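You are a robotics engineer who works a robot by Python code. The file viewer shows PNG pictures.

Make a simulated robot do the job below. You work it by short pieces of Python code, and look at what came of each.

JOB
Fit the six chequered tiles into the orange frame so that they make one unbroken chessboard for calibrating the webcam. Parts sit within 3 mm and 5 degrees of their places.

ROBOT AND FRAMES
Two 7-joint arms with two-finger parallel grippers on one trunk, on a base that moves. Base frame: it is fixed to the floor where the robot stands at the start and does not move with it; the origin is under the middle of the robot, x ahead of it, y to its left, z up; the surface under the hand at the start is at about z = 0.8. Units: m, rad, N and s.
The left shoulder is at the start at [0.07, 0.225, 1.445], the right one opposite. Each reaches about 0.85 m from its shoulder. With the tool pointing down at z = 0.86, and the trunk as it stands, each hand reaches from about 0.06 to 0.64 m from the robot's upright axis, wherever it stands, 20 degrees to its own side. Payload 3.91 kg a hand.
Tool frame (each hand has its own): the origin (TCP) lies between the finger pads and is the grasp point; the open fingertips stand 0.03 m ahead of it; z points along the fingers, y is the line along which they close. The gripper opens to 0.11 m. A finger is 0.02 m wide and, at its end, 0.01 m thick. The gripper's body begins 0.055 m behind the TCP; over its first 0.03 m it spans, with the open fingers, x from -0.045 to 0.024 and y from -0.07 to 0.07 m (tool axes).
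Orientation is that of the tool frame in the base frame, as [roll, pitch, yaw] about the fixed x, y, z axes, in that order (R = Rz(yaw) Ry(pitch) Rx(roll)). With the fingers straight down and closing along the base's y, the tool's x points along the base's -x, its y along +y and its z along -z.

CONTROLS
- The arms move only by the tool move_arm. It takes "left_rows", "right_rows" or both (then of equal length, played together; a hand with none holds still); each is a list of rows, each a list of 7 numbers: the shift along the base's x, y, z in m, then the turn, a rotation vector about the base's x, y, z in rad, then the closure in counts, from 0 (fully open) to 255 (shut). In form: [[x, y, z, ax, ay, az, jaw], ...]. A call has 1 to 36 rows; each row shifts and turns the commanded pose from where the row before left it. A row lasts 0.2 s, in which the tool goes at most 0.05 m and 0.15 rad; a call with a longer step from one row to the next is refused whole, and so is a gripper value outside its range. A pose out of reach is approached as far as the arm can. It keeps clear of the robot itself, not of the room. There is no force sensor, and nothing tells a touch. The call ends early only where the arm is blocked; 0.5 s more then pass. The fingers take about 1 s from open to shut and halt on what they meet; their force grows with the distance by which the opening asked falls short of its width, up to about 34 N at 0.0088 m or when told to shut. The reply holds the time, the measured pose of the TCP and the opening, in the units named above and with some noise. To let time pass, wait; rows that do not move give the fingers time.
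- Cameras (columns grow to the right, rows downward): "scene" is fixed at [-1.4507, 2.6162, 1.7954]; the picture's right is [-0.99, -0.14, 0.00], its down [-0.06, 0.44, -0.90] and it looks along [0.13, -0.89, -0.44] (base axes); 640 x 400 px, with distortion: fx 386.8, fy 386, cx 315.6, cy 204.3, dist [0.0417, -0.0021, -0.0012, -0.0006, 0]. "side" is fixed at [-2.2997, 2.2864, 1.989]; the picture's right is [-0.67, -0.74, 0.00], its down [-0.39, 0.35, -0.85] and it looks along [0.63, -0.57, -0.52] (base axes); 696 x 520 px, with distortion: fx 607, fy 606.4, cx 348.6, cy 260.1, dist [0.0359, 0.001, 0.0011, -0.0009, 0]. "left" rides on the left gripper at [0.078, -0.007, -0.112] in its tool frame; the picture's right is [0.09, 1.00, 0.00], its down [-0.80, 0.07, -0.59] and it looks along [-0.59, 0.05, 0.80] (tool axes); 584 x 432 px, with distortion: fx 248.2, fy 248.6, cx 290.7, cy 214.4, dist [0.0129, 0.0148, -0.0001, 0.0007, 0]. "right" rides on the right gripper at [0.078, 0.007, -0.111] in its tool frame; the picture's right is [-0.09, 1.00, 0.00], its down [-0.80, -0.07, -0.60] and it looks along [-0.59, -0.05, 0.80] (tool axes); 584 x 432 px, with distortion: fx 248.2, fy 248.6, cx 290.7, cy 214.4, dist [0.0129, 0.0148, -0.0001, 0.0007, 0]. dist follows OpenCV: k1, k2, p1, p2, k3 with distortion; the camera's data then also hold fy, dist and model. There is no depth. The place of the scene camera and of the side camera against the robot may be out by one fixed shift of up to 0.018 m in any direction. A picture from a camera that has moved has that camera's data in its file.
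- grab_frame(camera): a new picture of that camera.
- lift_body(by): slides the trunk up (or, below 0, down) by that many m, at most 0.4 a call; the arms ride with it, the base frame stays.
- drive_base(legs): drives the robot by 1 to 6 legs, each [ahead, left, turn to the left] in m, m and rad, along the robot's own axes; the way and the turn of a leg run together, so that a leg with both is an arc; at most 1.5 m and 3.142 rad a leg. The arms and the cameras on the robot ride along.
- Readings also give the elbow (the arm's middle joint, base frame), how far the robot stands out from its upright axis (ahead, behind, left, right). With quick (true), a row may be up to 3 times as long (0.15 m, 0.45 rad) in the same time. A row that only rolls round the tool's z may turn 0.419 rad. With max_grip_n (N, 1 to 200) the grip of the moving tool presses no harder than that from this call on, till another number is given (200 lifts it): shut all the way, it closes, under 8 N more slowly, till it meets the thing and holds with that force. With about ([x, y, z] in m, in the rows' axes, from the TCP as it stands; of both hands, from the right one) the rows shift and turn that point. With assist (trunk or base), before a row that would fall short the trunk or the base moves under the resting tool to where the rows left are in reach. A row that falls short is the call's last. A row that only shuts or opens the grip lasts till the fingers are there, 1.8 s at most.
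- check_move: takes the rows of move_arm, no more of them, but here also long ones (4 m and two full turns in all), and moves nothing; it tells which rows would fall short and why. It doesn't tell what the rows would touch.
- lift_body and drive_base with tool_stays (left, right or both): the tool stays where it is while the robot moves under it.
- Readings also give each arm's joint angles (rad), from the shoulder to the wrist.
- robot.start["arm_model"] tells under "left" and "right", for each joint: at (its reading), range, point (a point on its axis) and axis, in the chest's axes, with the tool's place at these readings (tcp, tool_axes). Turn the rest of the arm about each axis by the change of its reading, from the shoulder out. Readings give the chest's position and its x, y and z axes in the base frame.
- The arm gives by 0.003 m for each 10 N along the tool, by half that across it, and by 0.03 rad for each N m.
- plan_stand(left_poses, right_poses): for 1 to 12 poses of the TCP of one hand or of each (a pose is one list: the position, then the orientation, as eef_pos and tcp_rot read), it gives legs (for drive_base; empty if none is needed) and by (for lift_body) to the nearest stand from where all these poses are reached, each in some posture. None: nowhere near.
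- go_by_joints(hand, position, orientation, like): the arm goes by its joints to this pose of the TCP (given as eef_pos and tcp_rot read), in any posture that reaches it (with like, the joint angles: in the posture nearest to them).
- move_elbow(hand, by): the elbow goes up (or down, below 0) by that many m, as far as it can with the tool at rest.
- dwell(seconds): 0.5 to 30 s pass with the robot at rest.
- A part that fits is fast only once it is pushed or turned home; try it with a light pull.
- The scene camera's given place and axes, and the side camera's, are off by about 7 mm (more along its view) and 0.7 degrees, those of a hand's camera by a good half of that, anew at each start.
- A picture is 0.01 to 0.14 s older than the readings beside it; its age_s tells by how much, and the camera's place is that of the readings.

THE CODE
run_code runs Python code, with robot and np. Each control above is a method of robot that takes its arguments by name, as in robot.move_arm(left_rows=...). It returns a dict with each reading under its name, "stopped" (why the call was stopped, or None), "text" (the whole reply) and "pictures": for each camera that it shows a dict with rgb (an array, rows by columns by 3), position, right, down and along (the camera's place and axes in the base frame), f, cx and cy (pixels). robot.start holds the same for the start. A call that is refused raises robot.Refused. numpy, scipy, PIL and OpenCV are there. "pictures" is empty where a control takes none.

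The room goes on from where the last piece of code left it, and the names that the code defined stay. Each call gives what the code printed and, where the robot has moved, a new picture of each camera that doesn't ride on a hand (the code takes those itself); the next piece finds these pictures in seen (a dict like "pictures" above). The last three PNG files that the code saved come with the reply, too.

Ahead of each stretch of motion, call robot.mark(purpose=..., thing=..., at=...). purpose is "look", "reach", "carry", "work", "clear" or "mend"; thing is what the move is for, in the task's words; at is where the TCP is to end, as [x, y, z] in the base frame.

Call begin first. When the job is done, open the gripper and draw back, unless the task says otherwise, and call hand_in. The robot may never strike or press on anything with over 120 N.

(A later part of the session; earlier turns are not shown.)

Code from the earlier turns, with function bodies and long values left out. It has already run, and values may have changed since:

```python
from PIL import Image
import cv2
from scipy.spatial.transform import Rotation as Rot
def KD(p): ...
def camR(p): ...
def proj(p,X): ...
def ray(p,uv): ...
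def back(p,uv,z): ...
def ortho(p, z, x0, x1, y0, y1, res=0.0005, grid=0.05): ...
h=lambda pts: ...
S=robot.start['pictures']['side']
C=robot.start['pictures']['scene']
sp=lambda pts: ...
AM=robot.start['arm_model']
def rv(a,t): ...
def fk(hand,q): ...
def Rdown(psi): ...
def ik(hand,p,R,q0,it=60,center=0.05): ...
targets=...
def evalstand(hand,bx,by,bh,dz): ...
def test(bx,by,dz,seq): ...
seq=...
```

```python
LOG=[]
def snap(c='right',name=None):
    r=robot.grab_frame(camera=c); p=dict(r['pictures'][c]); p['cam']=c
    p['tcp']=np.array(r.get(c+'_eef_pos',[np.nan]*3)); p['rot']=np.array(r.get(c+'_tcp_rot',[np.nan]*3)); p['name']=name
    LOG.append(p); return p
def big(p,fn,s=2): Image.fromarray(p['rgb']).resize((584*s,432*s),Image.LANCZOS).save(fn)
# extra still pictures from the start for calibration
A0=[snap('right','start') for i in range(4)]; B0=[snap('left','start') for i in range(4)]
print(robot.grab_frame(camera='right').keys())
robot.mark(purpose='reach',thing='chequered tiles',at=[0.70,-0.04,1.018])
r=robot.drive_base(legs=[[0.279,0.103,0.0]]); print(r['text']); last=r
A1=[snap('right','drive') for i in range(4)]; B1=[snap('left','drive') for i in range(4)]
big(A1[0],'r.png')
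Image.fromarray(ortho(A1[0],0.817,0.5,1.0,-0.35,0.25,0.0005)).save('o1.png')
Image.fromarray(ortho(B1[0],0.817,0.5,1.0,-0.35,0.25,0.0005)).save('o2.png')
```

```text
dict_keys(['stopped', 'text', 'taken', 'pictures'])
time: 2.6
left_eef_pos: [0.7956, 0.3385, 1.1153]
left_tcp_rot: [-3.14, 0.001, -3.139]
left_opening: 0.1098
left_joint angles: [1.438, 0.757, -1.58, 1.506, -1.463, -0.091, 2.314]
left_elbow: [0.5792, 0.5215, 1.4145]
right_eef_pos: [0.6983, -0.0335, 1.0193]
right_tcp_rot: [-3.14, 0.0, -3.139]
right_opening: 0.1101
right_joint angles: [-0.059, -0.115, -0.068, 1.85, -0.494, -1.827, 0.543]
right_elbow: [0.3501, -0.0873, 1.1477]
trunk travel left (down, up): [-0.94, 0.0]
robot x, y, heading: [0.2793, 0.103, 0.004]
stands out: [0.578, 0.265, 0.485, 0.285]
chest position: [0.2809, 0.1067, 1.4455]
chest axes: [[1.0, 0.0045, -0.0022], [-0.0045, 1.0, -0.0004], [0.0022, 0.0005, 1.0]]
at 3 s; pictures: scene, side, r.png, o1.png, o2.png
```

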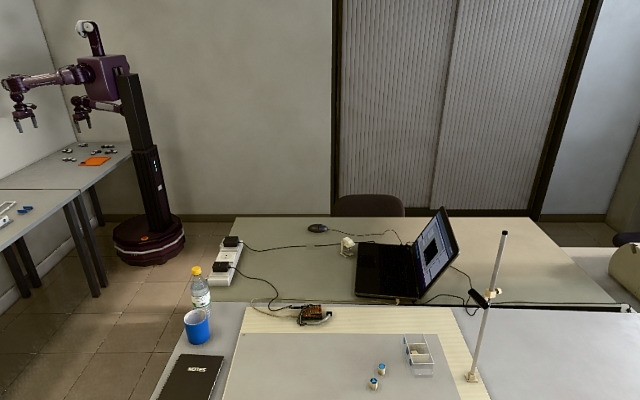

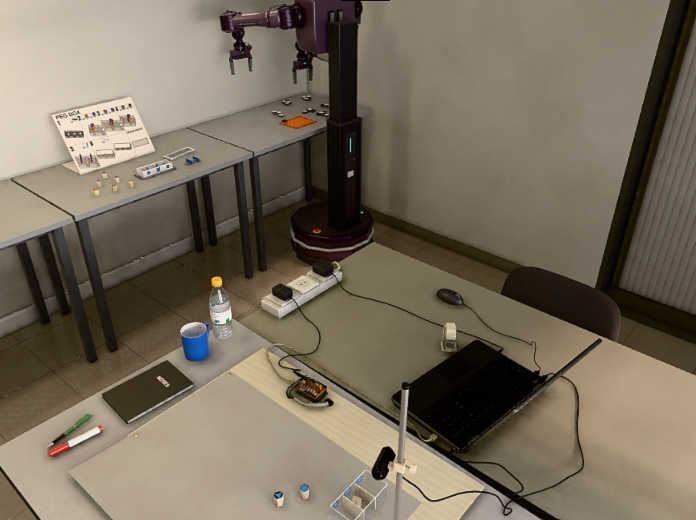

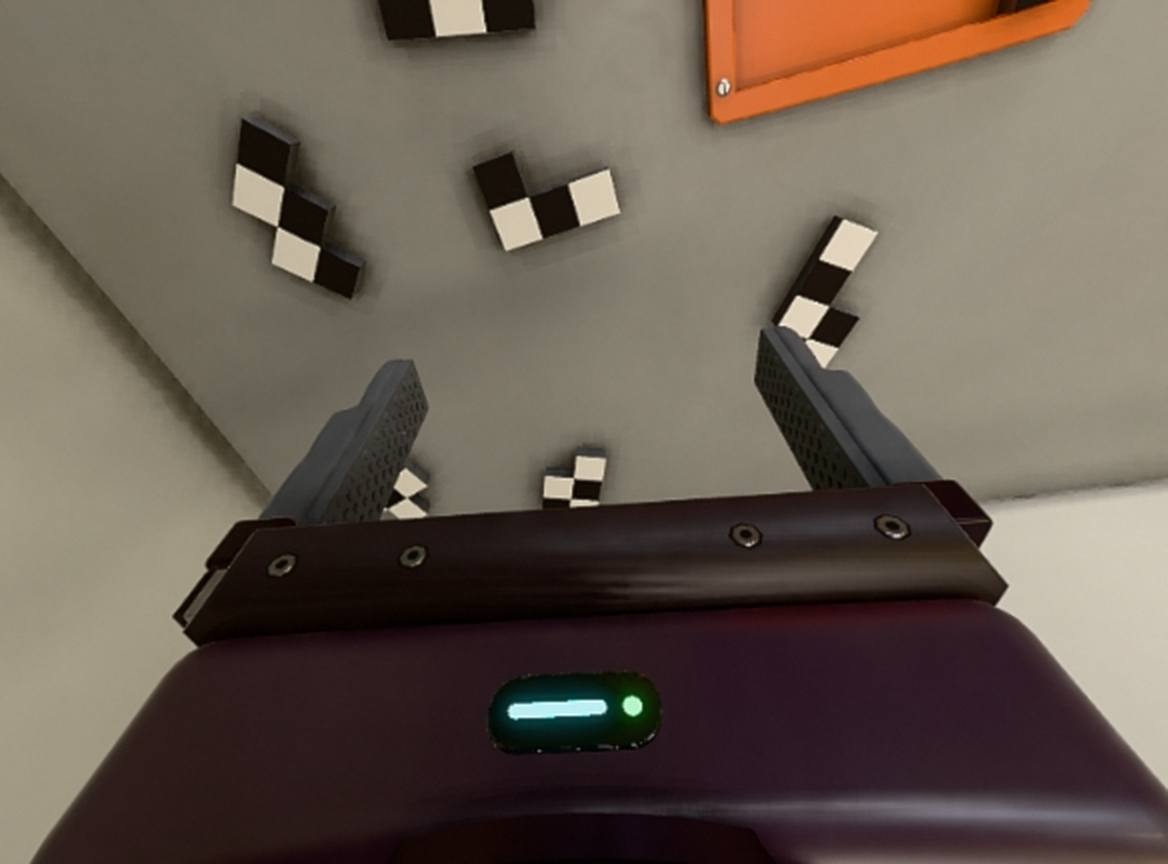

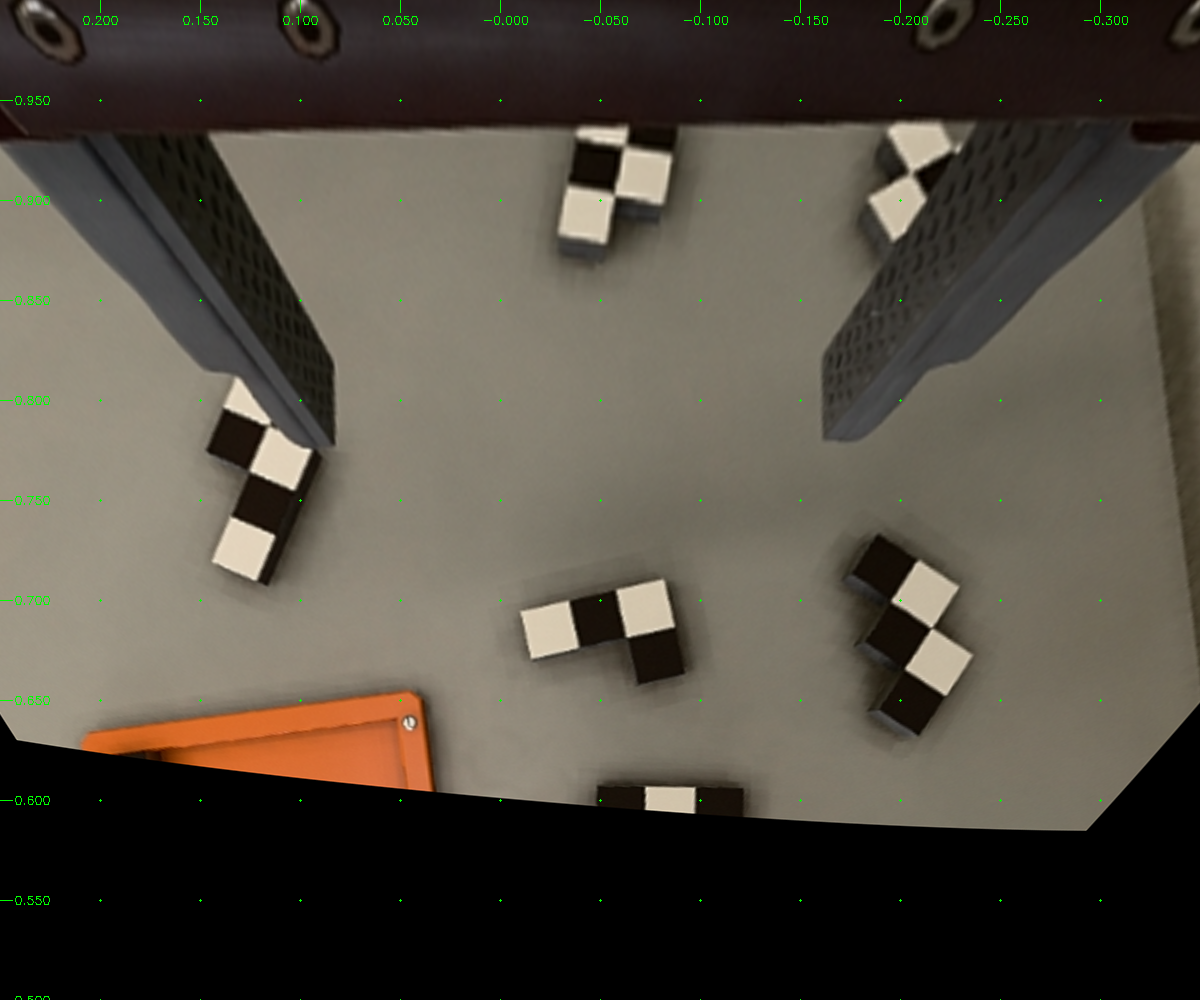

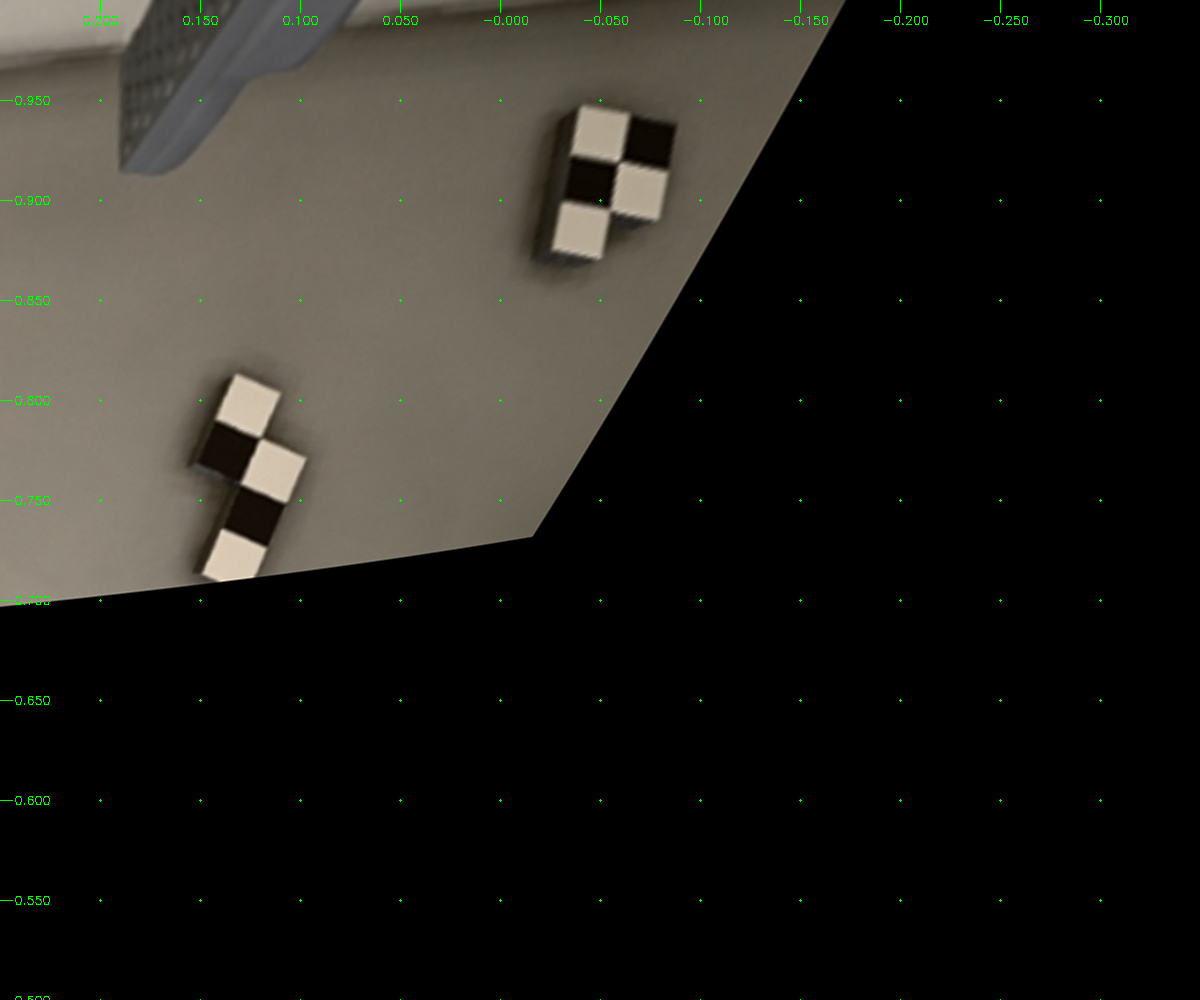

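```python
def avg(L):
    p=dict(L[0]); p['rgb']=np.mean([q['rgb'] for q in L],0).round().astype(np.uint8)
    for k in ['position','right','down','along']: p[k]=np.mean([q[k] for q in L],0)
    print('pos sd',np.std([q['position'] for q in L],0),'ax sd',np.std([q['along'] for q in L],0))
    return p
a0,b0,a1,b1=avg(A0),avg(B0),avg(A1),avg(B1)
Image.fromarray(np.hstack([ortho(b0,0.817,0.82,0.98,-0.30,-0.14,0.0003,0.025),ortho(a1,0.817,0.82,0.98,-0.30,-0.14,0.0003,0.025)])).save('o1.png')
# cells as (u,v,colour) seen from above, u right, v up ; 1=white
TILES={'T':[(-1,0,0),(0,0,1),(1,0,0),(0,-1,0),(0,-2,1)],
 'L':[(-2,0,1),(-1,0,0),(0,0,1),(0,-1,0)],
 'N':[(0,-2,1),(0,-1,0),(0,0,1),(-1,0,0),(-1,1,1)],
 'W':[(-1,1,0),(0,1,1),(0,0,0),(1,0,1),(1,-1,0)],
 'P':[(0,1,1),(1,1,0),(0,0,0),(1,0,1),(0,-1,1)]}
def rotk(u,v,k):
    for _ in range(k%4): u,v=-v,u
    return u,v
# board: col 0..5 left to right, row 0..4 near to far ; fixed black at (0,4)
col=lambda c,r:(c+r)%2
def places(cells):
    out=[]
    for k in range(4):
        for c in range(6):
            for r in range(5):
                cs=[(c+rotk(u,v,k)[0],r+rotk(u,v,k)[1],w) for u,v,w in cells]
                if all(0<=a<6 and 0<=b<5 and (a,b)!=(0,4) and col(a,b)==w for a,b,w in cs): out.append((k,c,r,frozenset((a,b) for a,b,w in cs)))
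    return out
PL={n:places(c) for n,c in TILES.items()}
sols=[]
def conn(s):
    s=set(s); st=[s.pop()]
    while st:
        a,b=st.pop()
        for q in [(a+1,b),(a-1,b),(a,b+1),(a,b-1)]:
            if q in s: s.remove(q); st.append(q)
    return not s
ALL={(c,r) for c in range(6) for r in range(5)}-{(0,4)}
def rec(names,used,cur):
    if not names:
        if conn(ALL-used): sols.append(dict(cur))
        return
    for pl in PL[names[0]]:
        if not pl[3]&used: rec(names[1:],used|pl[3],cur+[(names[0],pl)])
rec(list(TILES),frozenset(),[])
print(len(sols))
for s in sols:
    g=[['.' if col(c,r) else '*' for c in range(6)] for r in range(5)]; g[4][0]='#'
    for n,pl in s.items():
        for a,b in pl[3]: g[b][a]=n
    print('\n'.join(''.join(x) for x in g[::-1])); print()
```

```text
pos sd [0. 0. 0.] ax sd [0. 0. 0.]
pos sd [0. 0. 0.] ax sd [0. 0. 0.]
pos sd [0. 0. 0.] ax sd [0. 0. 0.]
pos sd [0. 0. 0.] ax sd [0. 0. 0.]
2
#.WPPP
.*WWPP
T.*WWL
TTTNNL
TNNNLL

#WW.*.
WWLLN*
WPLTN.
PPLTNN
PPTTTN
at 3 s; pictures: o1.png
```

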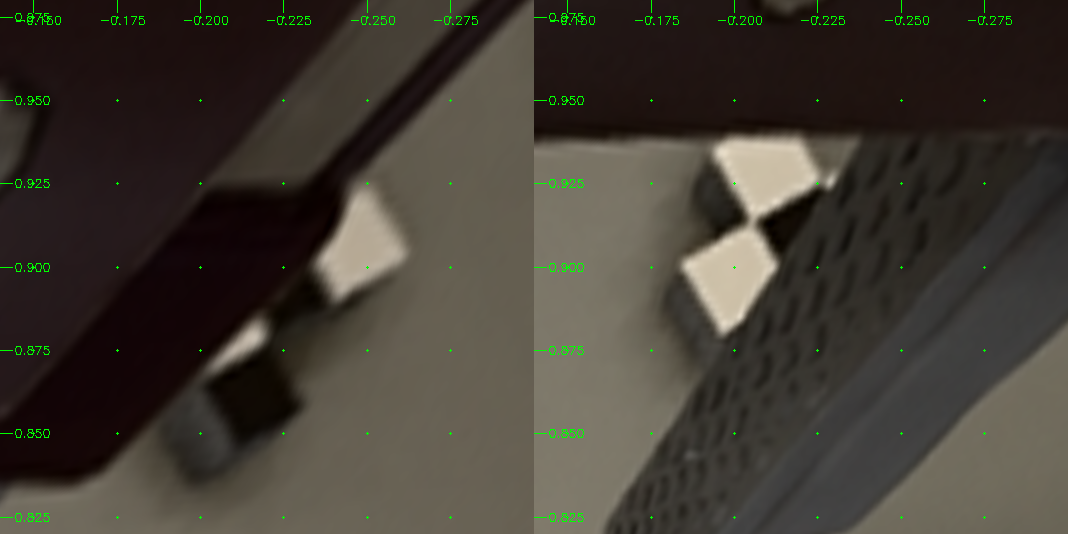

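```python
SOL=sols[0]
TILES['F']=[(0,0,0),(0,1,1),(-1,0,1),(0,-1,1),(1,-1,0)]
SOL['F']=(0,1,3,frozenset((1+u,3+v) for u,v,w in TILES['F']))
print({n:s[:3] for n,s in SOL.items()})
def Reul(e): return Rot.from_euler('xyz',e).as_matrix()
for nm,p,r,hd in [('a0',a0,robot.start,'right'),('a1',a1,last,'right'),('b0',b0,robot.start,'left'),('b1',b1,last,'left')]:
    R=Reul(r[hd+'_tcp_rot']); print(nm,p['position'],r[hd+'_eef_pos'],r[hd+'_tcp_rot'],R.T@(p['position']-np.array(r[hd+'_eef_pos'])),(camR(p)@R).ravel())
print(np.abs(A1[0]['rgb'].astype(int)-A1[1]['rgb']).mean(), [repr(x) for x in A1[0]['position']],[q['age_s'] for q in A1])
r=robot.grab_frame(camera='right'); print(r['taken'], r['pictures']['right']['position'])
Image.fromarray(a0['rgb'][120:240,290:584]).resize((294*4,120*4),Image.BICUBIC).save('o1.png')
Image.fromarray(b0['rgb'][40:200,40:300]).resize((260*5,160*5),Image.BICUBIC).save('o2.png')
Image.fromarray(a1['rgb'][0:190,100:460]).resize((360*4,190*4),Image.BICUBIC).save('o3.png')
```

```text
{'T': (1, 0, 1), 'L': (3, 5, 0), 'N': (3, 3, 0), 'W': (2, 3, 3), 'P': (3, 4, 4), 'F': (0, 1, 3)}
a0 [ 0.343  -0.132   1.1304] [0.4214, -0.1378, 1.0177] [3.141, -0.001, -3.14] [ 0.0785  0.006  -0.1126] [-0.0893  0.996   0.0012 -0.8011 -0.0711 -0.5942 -0.5918 -0.0541  0.8043]
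a1 [ 0.6199 -0.0257  1.1313] [0.6983, -0.0335, 1.0193] [-3.14, 0.0, -3.139] [ 0.0784  0.0078 -0.112 ] [-0.0863  0.9963  0.0003 -0.8003 -0.0691 -0.5955 -0.5933 -0.0516  0.8033]
b0 [0.4417 0.2263 1.2254] [0.5202, 0.233, 1.1147] [3.141, 0.0, 3.141] [ 0.0785 -0.0067 -0.1107] [ 0.0863  0.9963  0.0018 -0.8026  0.0706 -0.5923 -0.5902  0.0497  0.8057]
b1 [0.7169 0.3324 1.2249] [0.7956, 0.3385, 1.1153] [-3.14, 0.001, -3.139] [ 0.0786 -0.0061 -0.1097] [ 0.0893  0.996  -0.0013 -0.8018  0.0712 -0.5934 -0.5909  0.054   0.8049]
3.973909447404025 ['np.float64(0.6199)', 'np.float64(-0.0257)', 'np.float64(1.1313)'] [0.025, 0.025, 0.025, 0.025]
 [ 0.6199 -0.0257  1.1313]
at 3 s; pictures: o1.png, o2.png, o3.png
```

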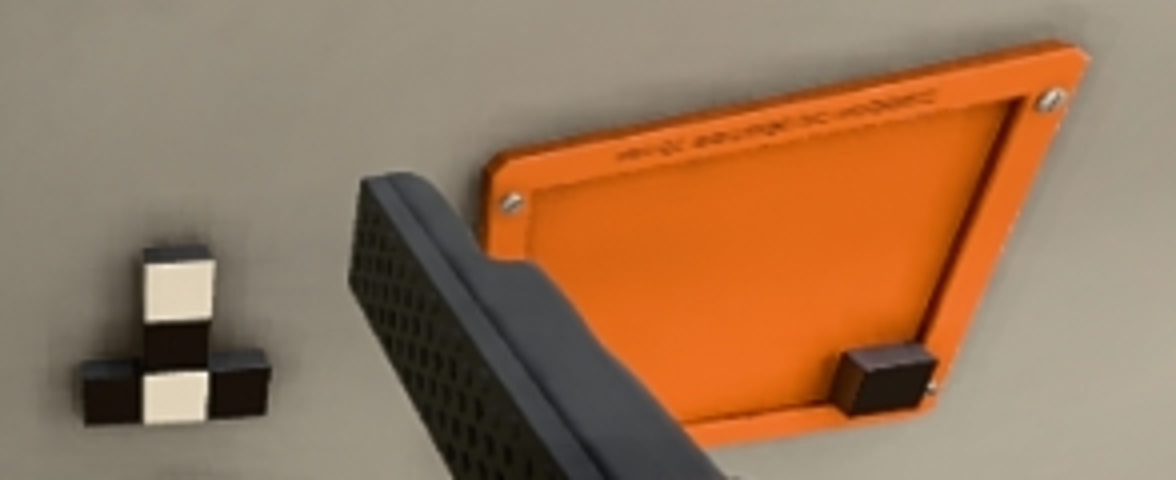

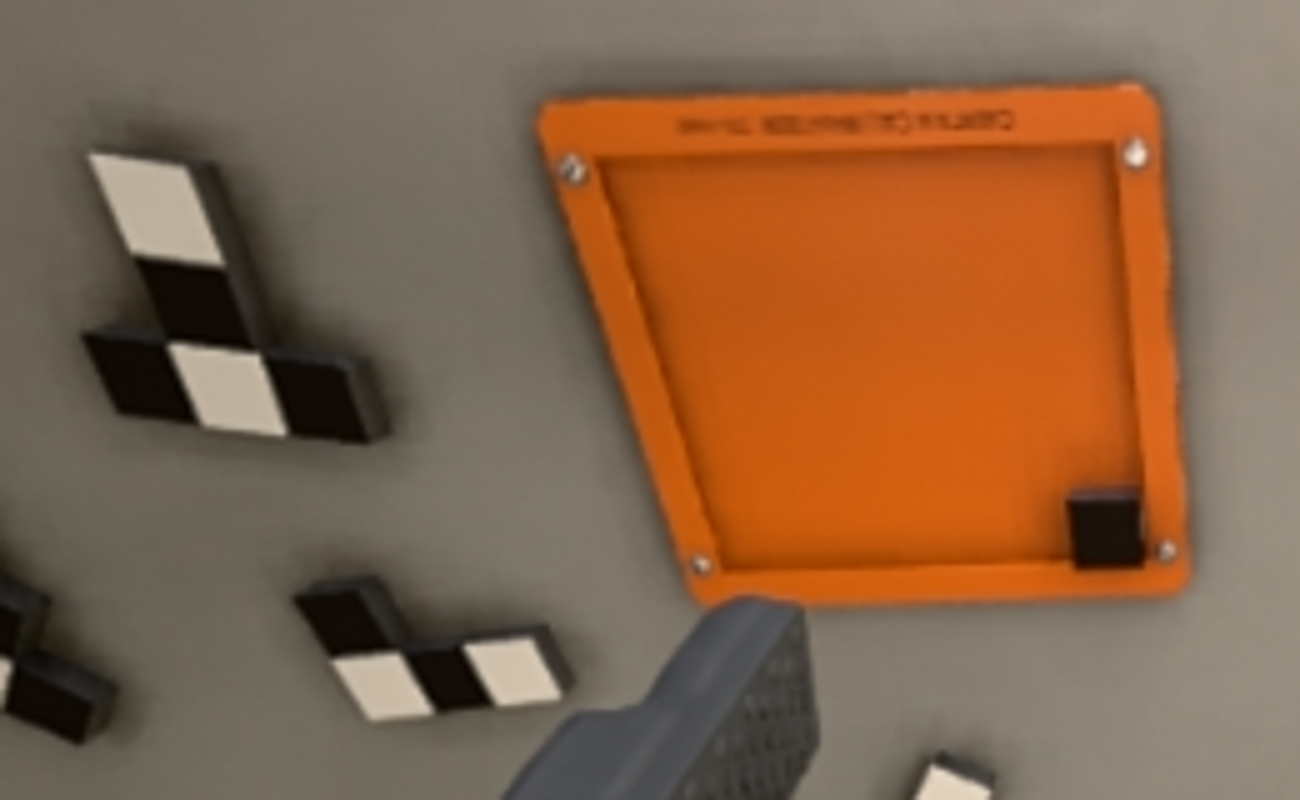

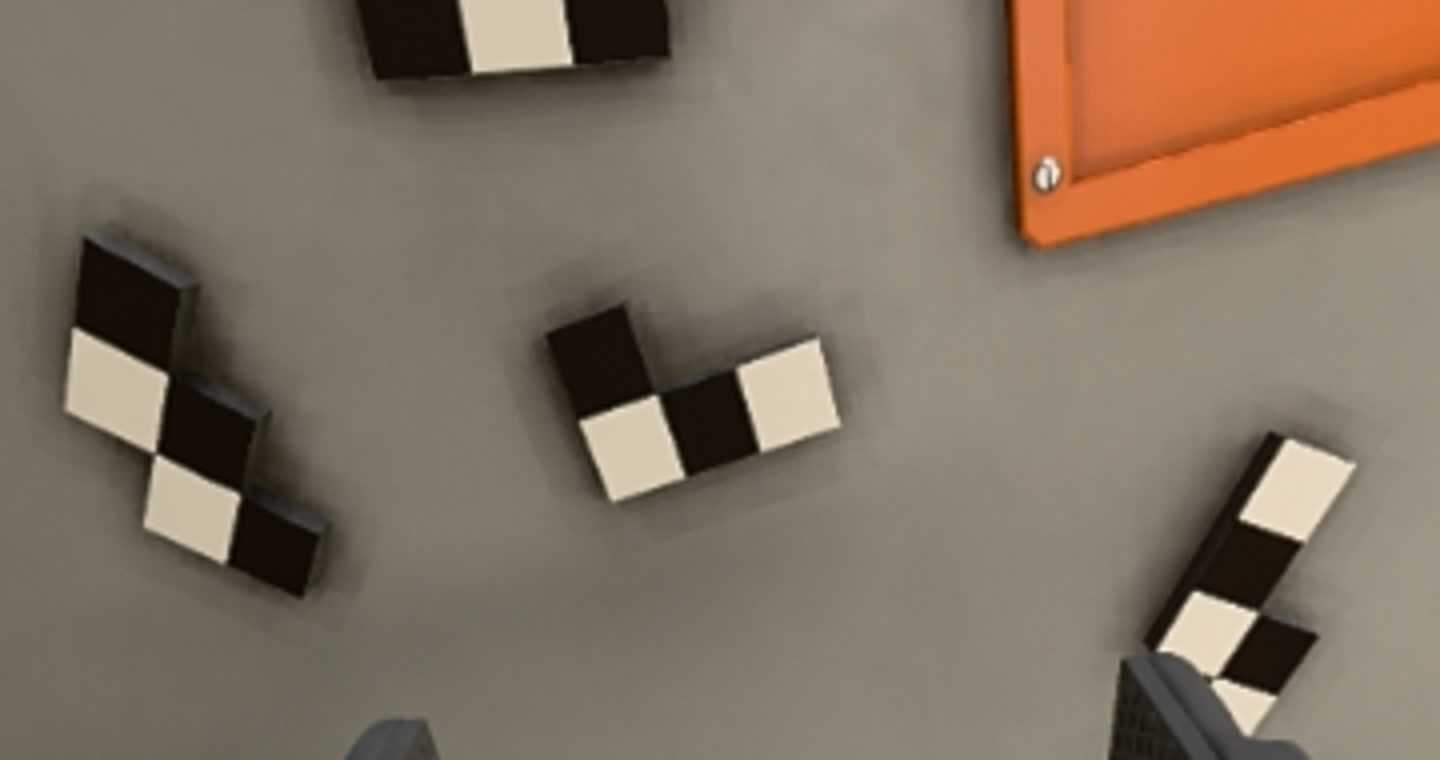

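```python
lib=r'''
from scipy.ndimage import map_coordinates, gaussian_filter1d
import copy
def T4(R=np.eye(3),t=(0,0,0)):
    T=np.eye(4); T[:3,:3]=R; T[:3,3]=t; return T
def Rz(a): c,s=np.cos(a),np.sin(a); return np.array([[c,-s,0],[s,c,0],[0,0,1.]])
def D6(d): return T4(cv2.Rodrigues(np.asarray(d[3:6],float))[0],d[:3])
def app(T,X): return X@T[:3,:3].T+T[:3,3]
def cproj(p,Xc):
    D=p['dist']; x=Xc[:,0]/Xc[:,2]; y=Xc[:,1]/Xc[:,2]; r2=x*x+y*y
    k=1+D[0]*r2+D[1]*r2**2
    xd=x*k+2*D[2]*x*y+D[3]*(r2+2*x*x); yd=y*k+D[2]*(r2+2*y*y)+2*D[3]*x*y
    return np.stack([p['f']*xd+p['cx'],p['fy']*yd+p['cy']],1)
def Tnom(v):
    if 'Tn' not in v: v['Tn']=T4(camR(v).T,v['position'])
    return v['Tn']
def Tcam(v,P): return Tnom(v)@D6(P['v:'+v['id']])@D6(P['m:'+v['cam']])
def Ttool(v,P): return Tnom(v)@D6(P['v:'+v['id']])@np.linalg.inv(MOUNT[v['cam']])
def fixed(v,P):
    T=Tcam(v,P); p=dict(v); p['position']=T[:3,3]; p['right'],p['down'],p['along']=T[:3,0],T[:3,1],T[:3,2]; return p
# object key: 'name@state' ; state t.. on table, f.. in frame (board coords), h.. in hand (tool coords)
def Tboard(P): b=P['board']; return T4(Rz(b[2]),[b[0],b[1],P['zt'][0]+P['hf'][0]])   # origin: centre of cell (0,0), on frame floor
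def Tobj(key,v,P):
    if key=='frame': return Tboard(P)
    if key=='fix': return Tboard(P)@T4(t=[0,4*P['s'][0],P['hx'][0]])
    st=key.split('@')[1][0]; a=P[key]
    if st=='t': return T4(Rz(a[2]),[a[0],a[1],P['zt'][0]+P['h'][0]])
    if st=='f':
        k,c,r=SOL[key[0]][:3]; s=P['s'][0]
        return Tboard(P)@T4(Rz(k*np.pi/2+a[2]),[c*s+a[0],r*s+a[1],P['h'][0]])
    if st=='h': return Ttool(v,P)@HAND0[key]@D6(a)
    if st=='x': return HAND0[key]@D6(a)
def cellsof(key): return [(0,0,0)] if key=='fix' else TILES[key[0]]
GP=['s','e','h','hx','hr','cu','cv','wr','wn','e2']
def gvec(P): return np.array([P[k][0] for k in GP])
def mk(**kw):
    M=np.zeros((3,len(GP)))
    for k,val in kw.items(): M[:len(val),GP.index(k)]+=val
    return M
_F={}
def feats(key):
    # list of (M: local point = M@g, outward normal, tangent, kind)
    nm=key.split('@')[0]
    if nm in _F: return _F[nm]
    out=[]
    if nm=='frame':
        for n,mid,L,ck in [((-1,0),(-0.5,2),5,'cu'),((1,0),(5.5,2),5,'cu'),((0,1),(2.5,4.5),6,'cv'),((0,-1),(2.5,-0.5),6,'cv')]:
            n=np.array(n,float); t=np.array([-n[1],n[0]])
            for a in np.linspace(-L/2+0.2,L/2-0.2,L*4):
                c=np.array(mid)+a*t
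                out.append((mk(s=c,hr=[0,0,1],**{ck:n}),-n,t,'ri'))
                out.append((mk(s=c,hr=[0,0,1],**{ck:n,('wn' if n[1]<0 else 'wr'):n}),n,t,'ro'))
                out.append((mk(s=c,**{ck:n}),-n,t,'rb'))
    else:
        cs={(u,v):w for u,v,w in cellsof(key)}
        for (u,v),w in cs.items():
            for n in [(1,0),(-1,0),(0,1),(0,-1)]:
                nb=(u+n[0],v+n[1]); n=np.array(n,float); t=np.array([-n[1],n[0]])
                for a in np.linspace(-0.3,0.3,5):
                    c=np.array([u,v])+0.5*n+a*t
                    if nb in cs:
                        if w: out.append((mk(s=c),n,t,'in'))
                    else:
                        ek={'e2':-n} if nm=='fix' else {'e':-n}
                        out.append((mk(s=c,**ek),n,t,'wo' if w else 'bo'))
                        out.append((mk(s=c,**ek,**({'hx':[0,0,-1]} if nm=='fix' else {'h':[0,0,-1]})),n,t,'bt'))
    F=dict(M=np.array([o[0] for o in out]),n=np.array([[*o[1],0] for o in out]),t=np.array([[*o[2],0] for o in out]),kind=np.array([o[3] for o in out]))
    _F[nm]=F; return F
def boxhit(o,X,lo,hi):
    d=X-o; d=np.where(np.abs(d)<1e-12,1e-12,d); t1=(lo-o)/d; t2=(hi-o)/d
    tn=np.minimum(t1,t2).max(1); tf=np.maximum(t1,t2).min(1)
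    return (tn<tf)&(tf>0)&(tn<1-0.0008/np.linalg.norm(d,axis=1))
def occluded(v,P,X,me=None,marg=0.002):
    Tc=Tcam(v,P); o=Tc[:3,3]; s=P['s'][0]; occ=np.zeros(len(X),bool)
    for key in v['objs']:
        if key=='frame': continue
        Ti=np.linalg.inv(Tobj(key,v,P)); ol=app(Ti,o[None])[0]; Xl=app(Ti,X); cs={(a,b) for a,b,w in cellsof(key)}
        m=-P['e'][0]-0.0003 if key==me else (0.0012 if '@h' in key else -0.0002)
        for a,b in cs:
            lo=np.array([(a-.5)*s-(m if (a-1,b) not in cs else 0),(b-.5)*s-(m if (a,b-1) not in cs else 0),-P['h'][0]])
            hi=np.array([(a+.5)*s+(m if (a+1,b) not in cs else 0),(b+.5)*s+(m if (a,b+1) not in cs else 0),-0.0003 if key==me else 0])
            occ|=boxhit(ol,Xl,lo,hi)
    Ti=np.linalg.inv(Ttool(v,P)); ol=app(Ti,o[None])[0]; Xl=app(Ti,X); g=v['open']/2
    for sg in (1,-1):
        for th,z0,z1 in [(0.011,-0.06,0.031),(0.017,-0.06,0.008)]:
            ys=sorted([sg*(g-marg),sg*(g+th+marg)])
            occ|=boxhit(ol,Xl,np.array([-0.0105-marg,ys[0],z0]),np.array([0.0105+marg,ys[1],z1+marg]))
    uv=cproj(v,app(np.linalg.inv(Tc),X))
    lim=(262-(uv[:,0]-130)*0.058) if v['cam']=='right' else (240+(uv[:,0]-110)*0.058)
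    occ|=(uv[:,1]>lim-5)|(uv[:,1]<4)|(uv[:,0]<4)|(uv[:,0]>579)|(app(np.linalg.inv(Tc),X)[:,2]<0.02)
    return occ
def chan(v):
    if 'G' not in v:
        a=v['rgbf'] if 'rgbf' in v else v['rgb'].astype(float)
        a=255*(a/255)**GAM
        v['G']=a@np.array([0.299,0.587,0.114])
    return v['G']
def measure(v,key,P,rad=2.0,kinds=None):
    F=feats(key); To=Tobj(key,v,P); Tc=Tcam(v,P); Xl=F['M']@gvec(P); X=app(To,Xl); A=np.linalg.inv(Tc)@To
    n=F['n']; vis=np.einsum('ij,ij->i',n@To[:3,:3].T,Tc[:3,3]-X)>0
    uv=cproj(v,app(A,Xl)); tt=cproj(v,app(A,Xl+F['t']*1e-3))-uv; ppm=np.linalg.norm(tt,axis=1); tt/=ppm[:,None]
    nn=np.stack([-tt[:,1],tt[:,0]],1); dn=np.einsum('ij,ij->i',cproj(v,app(A,Xl+n*1e-3))-uv,nn); nn*=np.sign(dn)[:,None]
    hs=P['hr'][0] if key=='frame' else P['h'][0]
    side=np.abs(np.einsum('ij,ij->i',cproj(v,app(A,Xl-[0,0,hs]))-uv,nn))
    kind=F['kind'].astype('U4').copy()
    kind[(kind=='wo')&vis]='ws'; kind[(kind=='bo')&vis]='bs'; kind[(kind=='ri')&vis]='rs'; kind[(kind=='ro')&vis]='rv'
    ok=~occluded(v,P,X,key)
    ok&=~(np.isin(kind,['bt','rb'])&(~vis|(side<4)))
    ok&=~(np.isin(kind,['ws','bs','rs','rv'])&(side<2.5))
    if '@f' in key or key=='fix': ok&=kind!='bt'
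    if kinds is not None: ok&=np.isin(kind,kinds)
    idx=np.where(ok)[0]
    if len(idx)==0: return None
    ds=np.arange(-rad-2.5,rad+2.51,0.25); G=chan(v)
    prof=0
    for a in (-1,0,1):
        pts=uv[idx,None,:]+ds[None,:,None]*nn[idx,None,:]+a*tt[idx,None,:]*np.minimum(1.5,ppm[idx]*1.3)[:,None,None]
        prof=prof+map_coordinates(G,[pts[...,1],pts[...,0]],order=1,mode='nearest')/3
    pol=np.array([POL[k] for k in kind[idx]])
    gr=gaussian_filter1d(prof,2.0,axis=1,order=1,mode='nearest')*4*pol[:,None]
    gi=np.where(np.abs(ds)[None]<=rad,gr,-1e9); j=gi.argmax(1); ar=np.arange(len(idx)); pk=gr[ar,j]
    good=(np.abs(ds[j])<rad-0.1)&(pk>np.array([THR[k] for k in kind[idx]]))
    w=np.clip(gr-0.35*pk[:,None],0,None)*(np.abs(ds[None]-ds[j][:,None])<=1.5); d=(w*ds).sum(1)/(w.sum(1)+1e-9)
    idx=idx[good]
    if len(idx)==0: return None
    return dict(v=v,key=key,M=F['M'][idx],uv=uv[idx]+d[good,None]*nn[idx],nn=nn[idx],kind=kind[idx],pol=pol[good],pk=pk[good],
        sig=np.array([SIG[k] for k in kind[idx]]),bi=np.array([BI[k] for k in kind[idx]]))
def mres(m,P):
    A=np.linalg.inv(Tcam(m['v'],P))@Tobj(m['key'],m['v'],P)
    uv=cproj(m['v'],app(A,m['M']@gvec(P)))
    return np.einsum('ij,ij->i',m['uv']-uv,m['nn'])+m['pol']*P['b:'+m['v']['cam']][m['bi']]
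def deps(m):
    k=m['key']; d={'v:'+m['v']['id'],'m:'+m['v']['cam'],'b:'+m['v']['cam'],'zt',k,*GP}
    if k in('frame','fix') or '@f' in k: d|={'board','hf'}
    return d
def solve(MS,P,free,it=4,extra=None):
    free=[k for k in free if k in P]; off={}; n=0
    for k in free: off[k]=n; n+=len(P[k])
    for _ in range(it):
        H=np.zeros((n,n)); g=np.zeros(n)
        terms=[((lambda P,m=m:mres(m,P)/m['sig']),deps(m),True) for m in MS]+(extra or [])
        for fn,dp,rob in terms:
            r=fn(P); w=1/(1+(r/1.5)**2) if rob else np.ones(len(r)); cols=[]; J=[]
            for k in dp:
                if k in off:
                    for i in range(len(P[k])):
                        P[k][i]+=1e-6; J.append((fn(P)-r)/1e-6); P[k][i]-=1e-6; cols.append(off[k]+i)
            if not cols: continue
            J=np.array(J).T; H[np.ix_(cols,cols)]+=J.T@(J*w[:,None]); g[cols]+=J.T@(w*r)
        for k in free:
            mu,sd=PRI[k]; sl=np.arange(off[k],off[k]+len(P[k])); H[sl,sl]+=1/np.asarray(sd)**2; g[sl]+=(P[k]-mu)/np.asarray(sd)**2
        dx=-np.linalg.solve(H,g)
        for k in free: P[k]=P[k]+dx[off[k]:off[k]+len(P[k])]
    sd=np.sqrt(np.diag(np.linalg.inv(H)))
    return {k:sd[off[k]:off[k]+len(P[k])] for k in free}
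def setp(k,val,sd):
    P[k]=np.atleast_1d(np.array(val,float)); PRI[k]=(P[k].copy(),np.broadcast_to(np.array(sd,float),P[k].shape).copy())
def addview(p,id,objs,opening):
    p['id']=id; p['objs']=list(objs); p['open']=opening; setp('v:'+id,np.zeros(6),VSD); VIEWS[id]=p; return p
def allmeas(vs,rad,kinds=None,keys=None):
    MS=[]
    for v in vs:
        for key in v['objs']:
            if keys is not None and key not in keys: continue
            m=measure(v,key,P,rad,kinds)
            if m is not None: MS.append(m)
    return MS
def report(MS):
    R={}
    for m in MS:
        r=mres(m,P)
        for k,x in zip(m['kind'],r): R.setdefault(k,[]).append(x)
    print('  '.join(f'{k}:{len(x)} {np.median(x):.2f}/{1.48*np.median(np.abs(x-np.median(x))):.2f}' for k,x in R.items()))
def overlay(v,fn,box=(0,0,584,280),sc=3,MS=None):
    x0,y0,x1,y1=box; im=cv2.resize(v['rgb'][y0:y1,x0:x1],None,fx=sc,fy=sc,interpolation=cv2.INTER_CUBIC)
    f=lambda q:(int(round(((q[0]-x0+.5)*sc-.5)*16)),int(round(((q[1]-y0+.5)*sc-.5)*16)))
    for key in v['objs']:
        F=feats(key); X=app(Tobj(key,v,P),F['M']@gvec(P)); ok=~occluded(v,P,X,key)
        for q in cproj(v,app(np.linalg.inv(Tcam(v,P)),X[ok])): cv2.circle(im,f(q),16,(0,255,0),-1,cv2.LINE_AA,4)
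    for m in MS or []:
        if m['v'] is v:
            for q in m['uv']: cv2.circle(im,f(q),16,(255,0,255),-1,cv2.LINE_AA,4)
    Image.fromarray(im).save(fn)
'''
exec(lib)
GAM=1.0
POL={'in':-1,'wo':-1,'ws':-1,'bo':1,'bs':1,'bt':1,'ri':-1,'rs':-1,'ro':-1,'rv':-1,'rb':1}
THR={'in':25,'wo':12,'ws':20,'bo':10,'bs':6,'bt':4,'ri':3,'rs':4,'ro':4,'rv':4,'rb':3}
SIG={'in':0.15,'wo':0.2,'ws':0.2,'bo':0.25,'bs':0.5,'bt':0.6,'ri':0.4,'rs':0.3,'ro':0.4,'rv':0.4,'rb':0.6}
BI={'in':0,'wo':1,'ws':0,'bo':2,'bs':3,'bt':3,'ri':3,'rs':3,'ro':3,'rv':3,'rb':3}
VSD=[0.0005]*3+[0.001]*3
def mount(pos,r,d,a):
    u,s,vt=np.linalg.svd(np.array([r,d,a])); return T4((u@vt).T,pos)
MOUNT={'right':mount([0.0783,0.0069,-0.1117],[-0.0875,0.996,0],[-0.8007,-0.0701,-0.595],[-0.5926,-0.052,0.8038]),
       'left':mount([0.0783,-0.0068,-0.1115],[0.0875,0.996,0],[-0.802,0.0705,-0.593],[-0.5906,0.052,0.805])}
P={};PRI={};VIEWS={};HAND0={}
for k,val,sd in [('s',0.025,0.001),('e',0.0005,0.001),('e2',0.0005,0.001),('h',0.014,0.004),('hx',0.014,0.004),('hr',0.006,0.003),('hf',0.003,0.002),('cu',0.0005,0.002),('cv',0.0005,0.002),('wr',0.012,0.003),('wn',0.014,0.003),('zt',0.8,0.01)]: setp(k,val,sd)
for c in ['left','right']:
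    setp('m:'+c,np.zeros(6),[0.003]*3+[0.006]*3); setp('b:'+c,np.zeros(4),[0.5,0.3,0.3,0.05])
d=np.pi/180
for n,a in {'T':(0.594,-0.085,-91*d),'L':(0.696,-0.072,-77*d),'N':(0.771,0.11,-111*d),'W':(0.682,-0.198,-122*d),'P':(0.914,-0.047,-100*d),'F':(0.908,-0.221,-153*d)}.items(): setp(n+'@t',a,[0.05,0.05,0.5])
setp('board',[0.508,0.176,-84*d],[0.05,0.05,0.5])
OB=[n+'@t' for n in TILES]
for p,id in [(a0,'a0'),(a1,'a1'),(b0,'b0'),(b1,'b1')]: addview(p,id,OB+['frame','fix'],0.11)
for rad in [6,5,4,3,2]:
    MS=allmeas(VIEWS.values(),rad,['in','wo','ws'],OB)
    sd=solve(MS,P,OB+['m:left','m:right','zt']+['v:'+i for i in VIEWS]); report(MS)
for rad in [2,2]:
    MS=allmeas(VIEWS.values(),rad,None,OB)
    sd=solve(MS,P,OB+['m:left','m:right','zt','s','e','h','b:left','b:right']+['v:'+i for i in VIEWS]); report(MS)
for k in sd: print(k,P[k],sd[k])
overlay(a0,'o1.png',(230,100,584,270),4,MS); overlay(b0,'o2.png',(0,40,330,270),4,MS); overlay(a1,'o3.png',(100,0,560,270),3,MS)
```

```text
in:186 0.23/0.23  wo:151 0.11/0.19  ws:72 0.19/0.24
in:208 0.22/0.15  wo:167 0.13/0.15  ws:75 0.21/0.17
in:213 0.21/0.16  wo:167 0.12/0.17  ws:76 0.19/0.17
in:214 0.22/0.17  wo:167 0.12/0.17  ws:76 0.19/0.17
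in:214 0.22/0.17  wo:167 0.12/0.17  ws:76 0.19/0.17
bo:120 -0.00/0.11  bs:130 -0.04/0.16  bt:148 -0.07/0.36  in:214 -0.00/0.06  wo:167 0.00/0.06  ws:76 0.01/0.07
bo:118 -0.00/0.11  bs:133 -0.04/0.15  bt:146 -0.03/0.37  in:204 0.00/0.07  wo:162 -0.00/0.06  ws:73 0.01/0.07
T@t [ 0.5904 -0.0865 -1.5893] [0.0022 0.0022 0.0024]
L@t [ 0.6944 -0.0745 -1.3518] [0.0022 0.0022 0.0027]
N@t [ 0.7719  0.1109 -1.9802] [0.0022 0.0022 0.0022]
W@t [ 0.6799 -0.2037 -2.1605] [0.0023 0.0023 0.0024]
P@t [ 0.9197 -0.0502 -1.7635] [0.0024 0.0023 0.0028]
F@t [ 0.9105 -0.2277 -2.6239] [0.0025 0.0024 0.0129]
m:left [ 0.0004  0.001   0.0023 -0.0074  0.003  -0.0043] [0.0022 0.0022 0.0021 0.0015 0.0015 0.0017]
m:right [-0.0007 -0.0007 -0.0024  0.0034 -0.0031  0.0043] [0.0022 0.0022 0.0021 0.0016 0.0015 0.0018]
zt [0.7967] [0.0023]
s [0.0251] [0.0001]
e [0.0003] [0.]
h [0.0145] [0.0002]
b:left [0.3106 0.0841 0.0247 0.0405] [0.0157 0.0381 0.0463 0.0378]
b:right [ 0.2208  0.1053 -0.0124  0.0012] [0.0182 0.0443 0.0513 0.041 ]
v:a0 [-0.      0.     -0.0001 -0.0001  0.     -0.0002] [0.0005 0.0004 0.0005 0.0009 0.0009 0.0009]
v:a1 [-0.     -0.0001  0.0001  0.0002 -0.0001  0.0003] [0.0004 0.0004 0.0005 0.0009 0.0009 0.0009]
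v:b0 [-0.     -0.0003  0.0005  0.0003  0.0011  0.0001] [0.0004 0.0005 0.0004 0.0009 0.0008 0.0009]
v:b1 [ 0.0001  0.0003 -0.0005 -0.0005 -0.0011 -0.0002] [0.0004 0.0005 0.0004 0.0009 0.0008 0.0009]
at 3 s; pictures: o1.png, o2.png, o3.png
```

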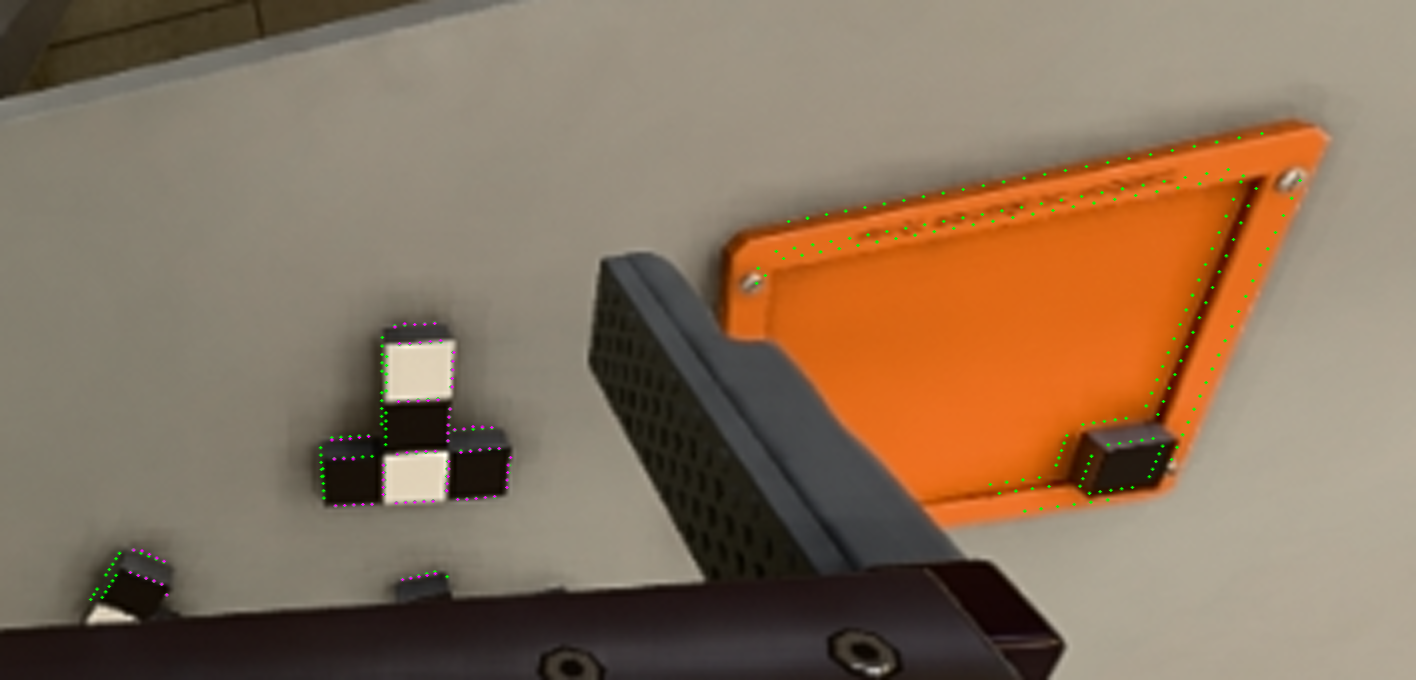

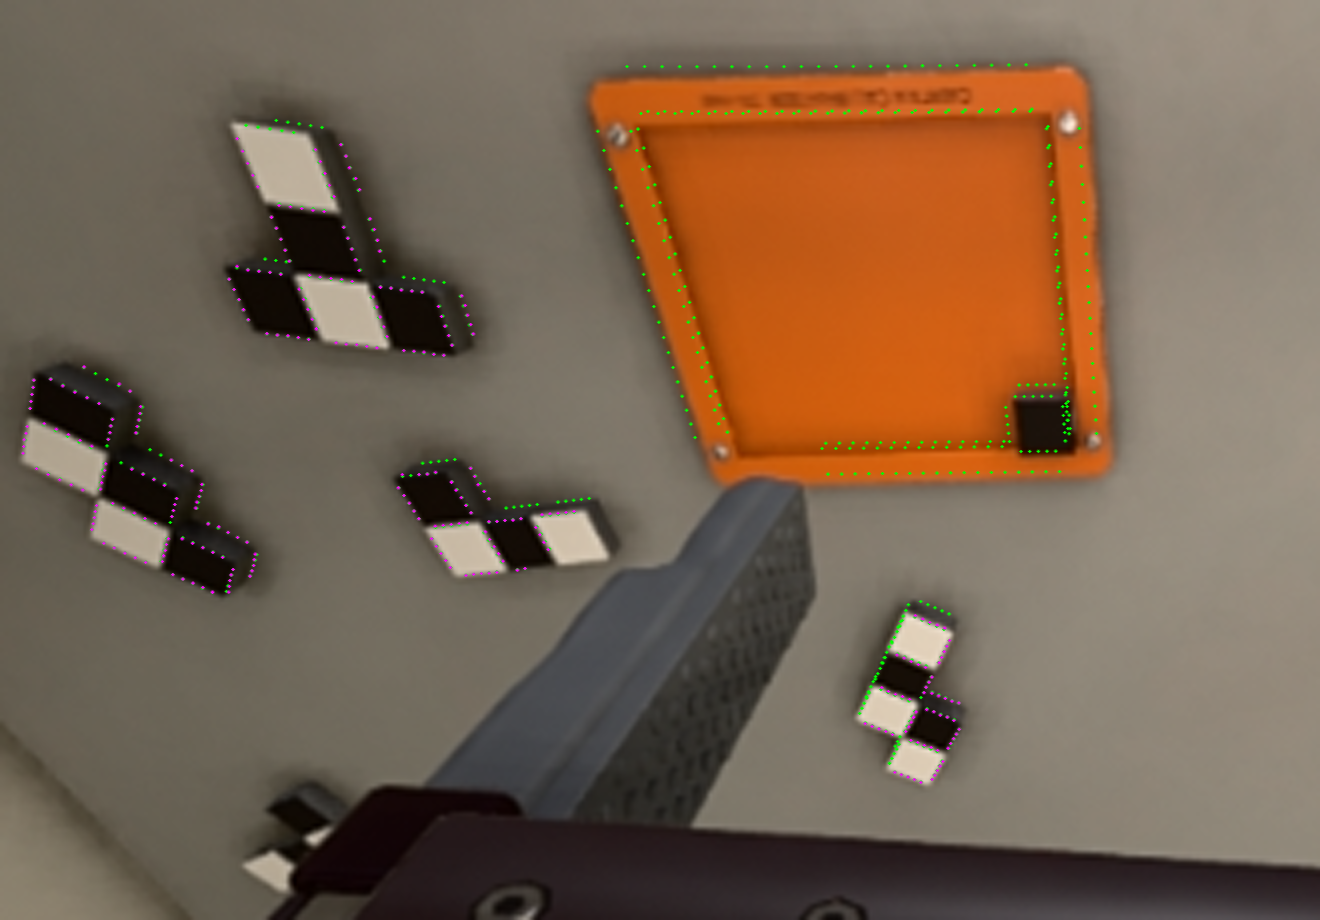

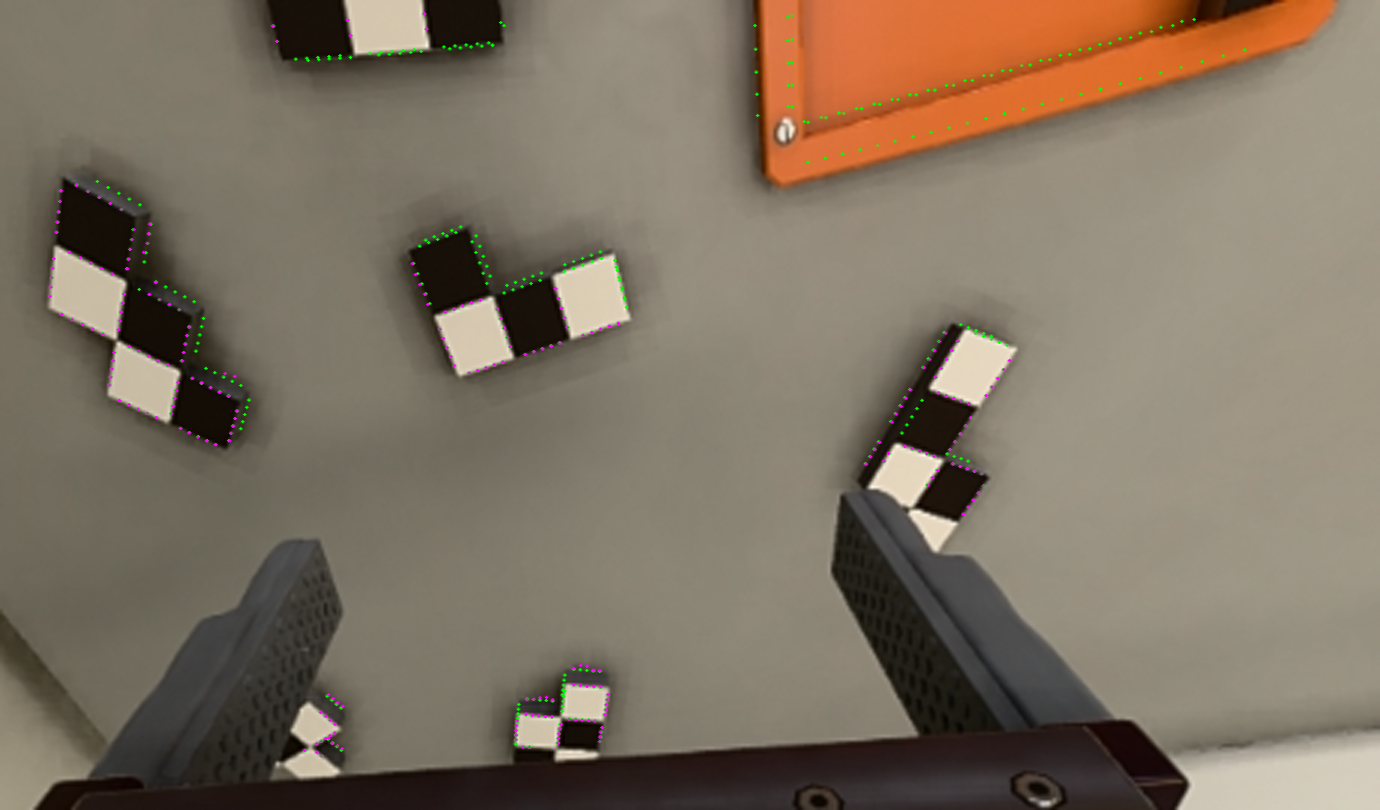

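```python
def chan(v,key=None):
    k='R' if key in('frame','fix') else 'G'
    if k not in v:
        a=v['rgbf'] if 'rgbf' in v else v['rgb'].astype(float)
        a=255*(a/255)**GAM
        v[k]=a@np.array([0.299,0.587,0.114]) if k=='G' else a@np.array([0.6,0.4,0.0])
    return v[k]
src=lib[lib.index('def measure'):lib.index('def mres')].replace('G=chan(v)','G=chan(v,key)'); exec(src)
GAM=2.2
for v in VIEWS.values(): v.pop('G',None); v.pop('R',None)
THR={'in':20,'wo':10,'ws':15,'bo':3,'bs':0.8,'bt':1.5,'ri':2,'rs':3,'ro':3,'rv':3,'rb':2}
P['board']+=[0.0035,0.0045,0.01]
ALLK=OB+['m:left','m:right','zt','s','e','h','b:left','b:right']+['v:'+i for i in VIEWS]
FR=['board','cu','cv','wr','wn','hr','hf','hx','e2']
for rad in [4,3,2,2]:
    MS=allmeas(VIEWS.values(),rad,['rs','ri','ro','rv','bo'],['frame','fix'])
    sd=solve(MS,P,FR if rad<4 else ['board']); report(MS)
for rad in [2,1.5]:
    MS=allmeas(VIEWS.values(),rad)
    sd=solve(MS,P,ALLK+FR); report(MS)
np.set_printoptions(precision=5)
for k in sd: print(k,P[k],sd[k])
overlay(a0,'o1.png',(380,110,584,250),6,MS); overlay(b0,'o2.png',(130,40,300,180),7,MS); overlay(a1,'o3.png',(340,0,560,80),6,MS)
```

```text
ro:89 0.32/0.43  rs:20 0.23/0.17  ri:73 -0.68/0.51  bo:22 0.49/0.26
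ro:88 -0.02/0.10  rs:20 0.09/0.05  ri:72 -0.05/0.26  bo:21 0.03/0.15
ro:89 -0.02/0.10  rs:16 0.12/0.06  ri:72 -0.07/0.24  bo:21 0.02/0.14
ro:89 -0.03/0.10  rs:16 0.12/0.06  ri:72 -0.08/0.24  bo:21 0.02/0.14
bo:131 0.02/0.13  bs:132 -0.00/0.14  bt:119 -0.04/0.45  in:204 -0.00/0.08  wo:162 -0.00/0.07  ws:73 0.00/0.07  ro:89 -0.00/0.11  rs:16 0.06/0.05  ri:72 -0.01/0.14
bo:131 0.01/0.13  bs:133 -0.01/0.14  bt:116 -0.03/0.36  in:204 -0.00/0.08  wo:162 -0.00/0.07  ws:74 0.00/0.07  ro:89 0.01/0.13  rs:20 0.05/0.07  rb:2 -0.01/0.02  ri:72 -0.00/0.14
T@t [ 0.58969 -0.08655 -1.59027] [0.0022  0.00218 0.00232]
L@t [ 0.69359 -0.07451 -1.35213] [0.00223 0.00219 0.00266]
N@t [ 0.77102  0.11077 -1.98041] [0.00224 0.00218 0.00214]
W@t [ 0.67903 -0.20369 -2.16033] [0.00227 0.00227 0.0024 ]
P@t [ 0.91849 -0.0502  -1.76376] [0.0024  0.00228 0.00278]
F@t [ 0.9091  -0.22765 -2.62871] [0.00248 0.0024  0.0131 ]
m:left [ 0.00062  0.0013   0.00263 -0.0053   0.00192 -0.00376] [0.00216 0.00215 0.00212 0.00134 0.00143 0.00169]
m:right [-0.00098 -0.00093 -0.0028   0.00469 -0.00286  0.00445] [0.00217 0.00215 0.00212 0.00148 0.00141 0.00169]
zt [0.79621] [0.00224]
s [0.02511] [0.00006]
e [0.00018] [0.00004]
h [0.01495] [0.00018]
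b:left [-0.05084 -0.13957 -0.26105 -0.00343] [0.01594 0.03775 0.04547 0.03716]
b:right [-0.03595 -0.11368 -0.12595  0.02338] [0.01842 0.04471 0.05181 0.03854]
v:a0 [-0.00009  0.00013 -0.00032 -0.00014  0.00024 -0.00014] [0.00045 0.00044 0.00043 0.0009  0.00087 0.00081]
v:a1 [ 0.00006 -0.00016  0.00024  0.00027 -0.00032  0.00026] [0.00044 0.00043 0.00043 0.0009  0.00087 0.0008 ]
v:b0 [-0.00001 -0.00021  0.00059  0.00015  0.00114  0.00009] [0.00044 0.00045 0.00044 0.00089 0.00083 0.00086]
v:b1 [ 0.00003  0.00024 -0.00052 -0.0003  -0.00109 -0.00019] [0.00044 0.00045 0.00044 0.0009  0.00083 0.00086]
board [ 0.50838  0.17833 -1.44834] [0.00216 0.00215 0.00207]
cu [0.00112] [0.00014]
cv [0.00081] [0.00013]
wr [0.0126] [0.00018]
wn [0.014] [0.003]
hr [0.00588] [0.0006]
hf [0.00344] [0.00067]
hx [0.01508] [0.00064]
e2 [-0.00008] [0.00014]
at 3 s; pictures: o1.png, o2.png, o3.png
```

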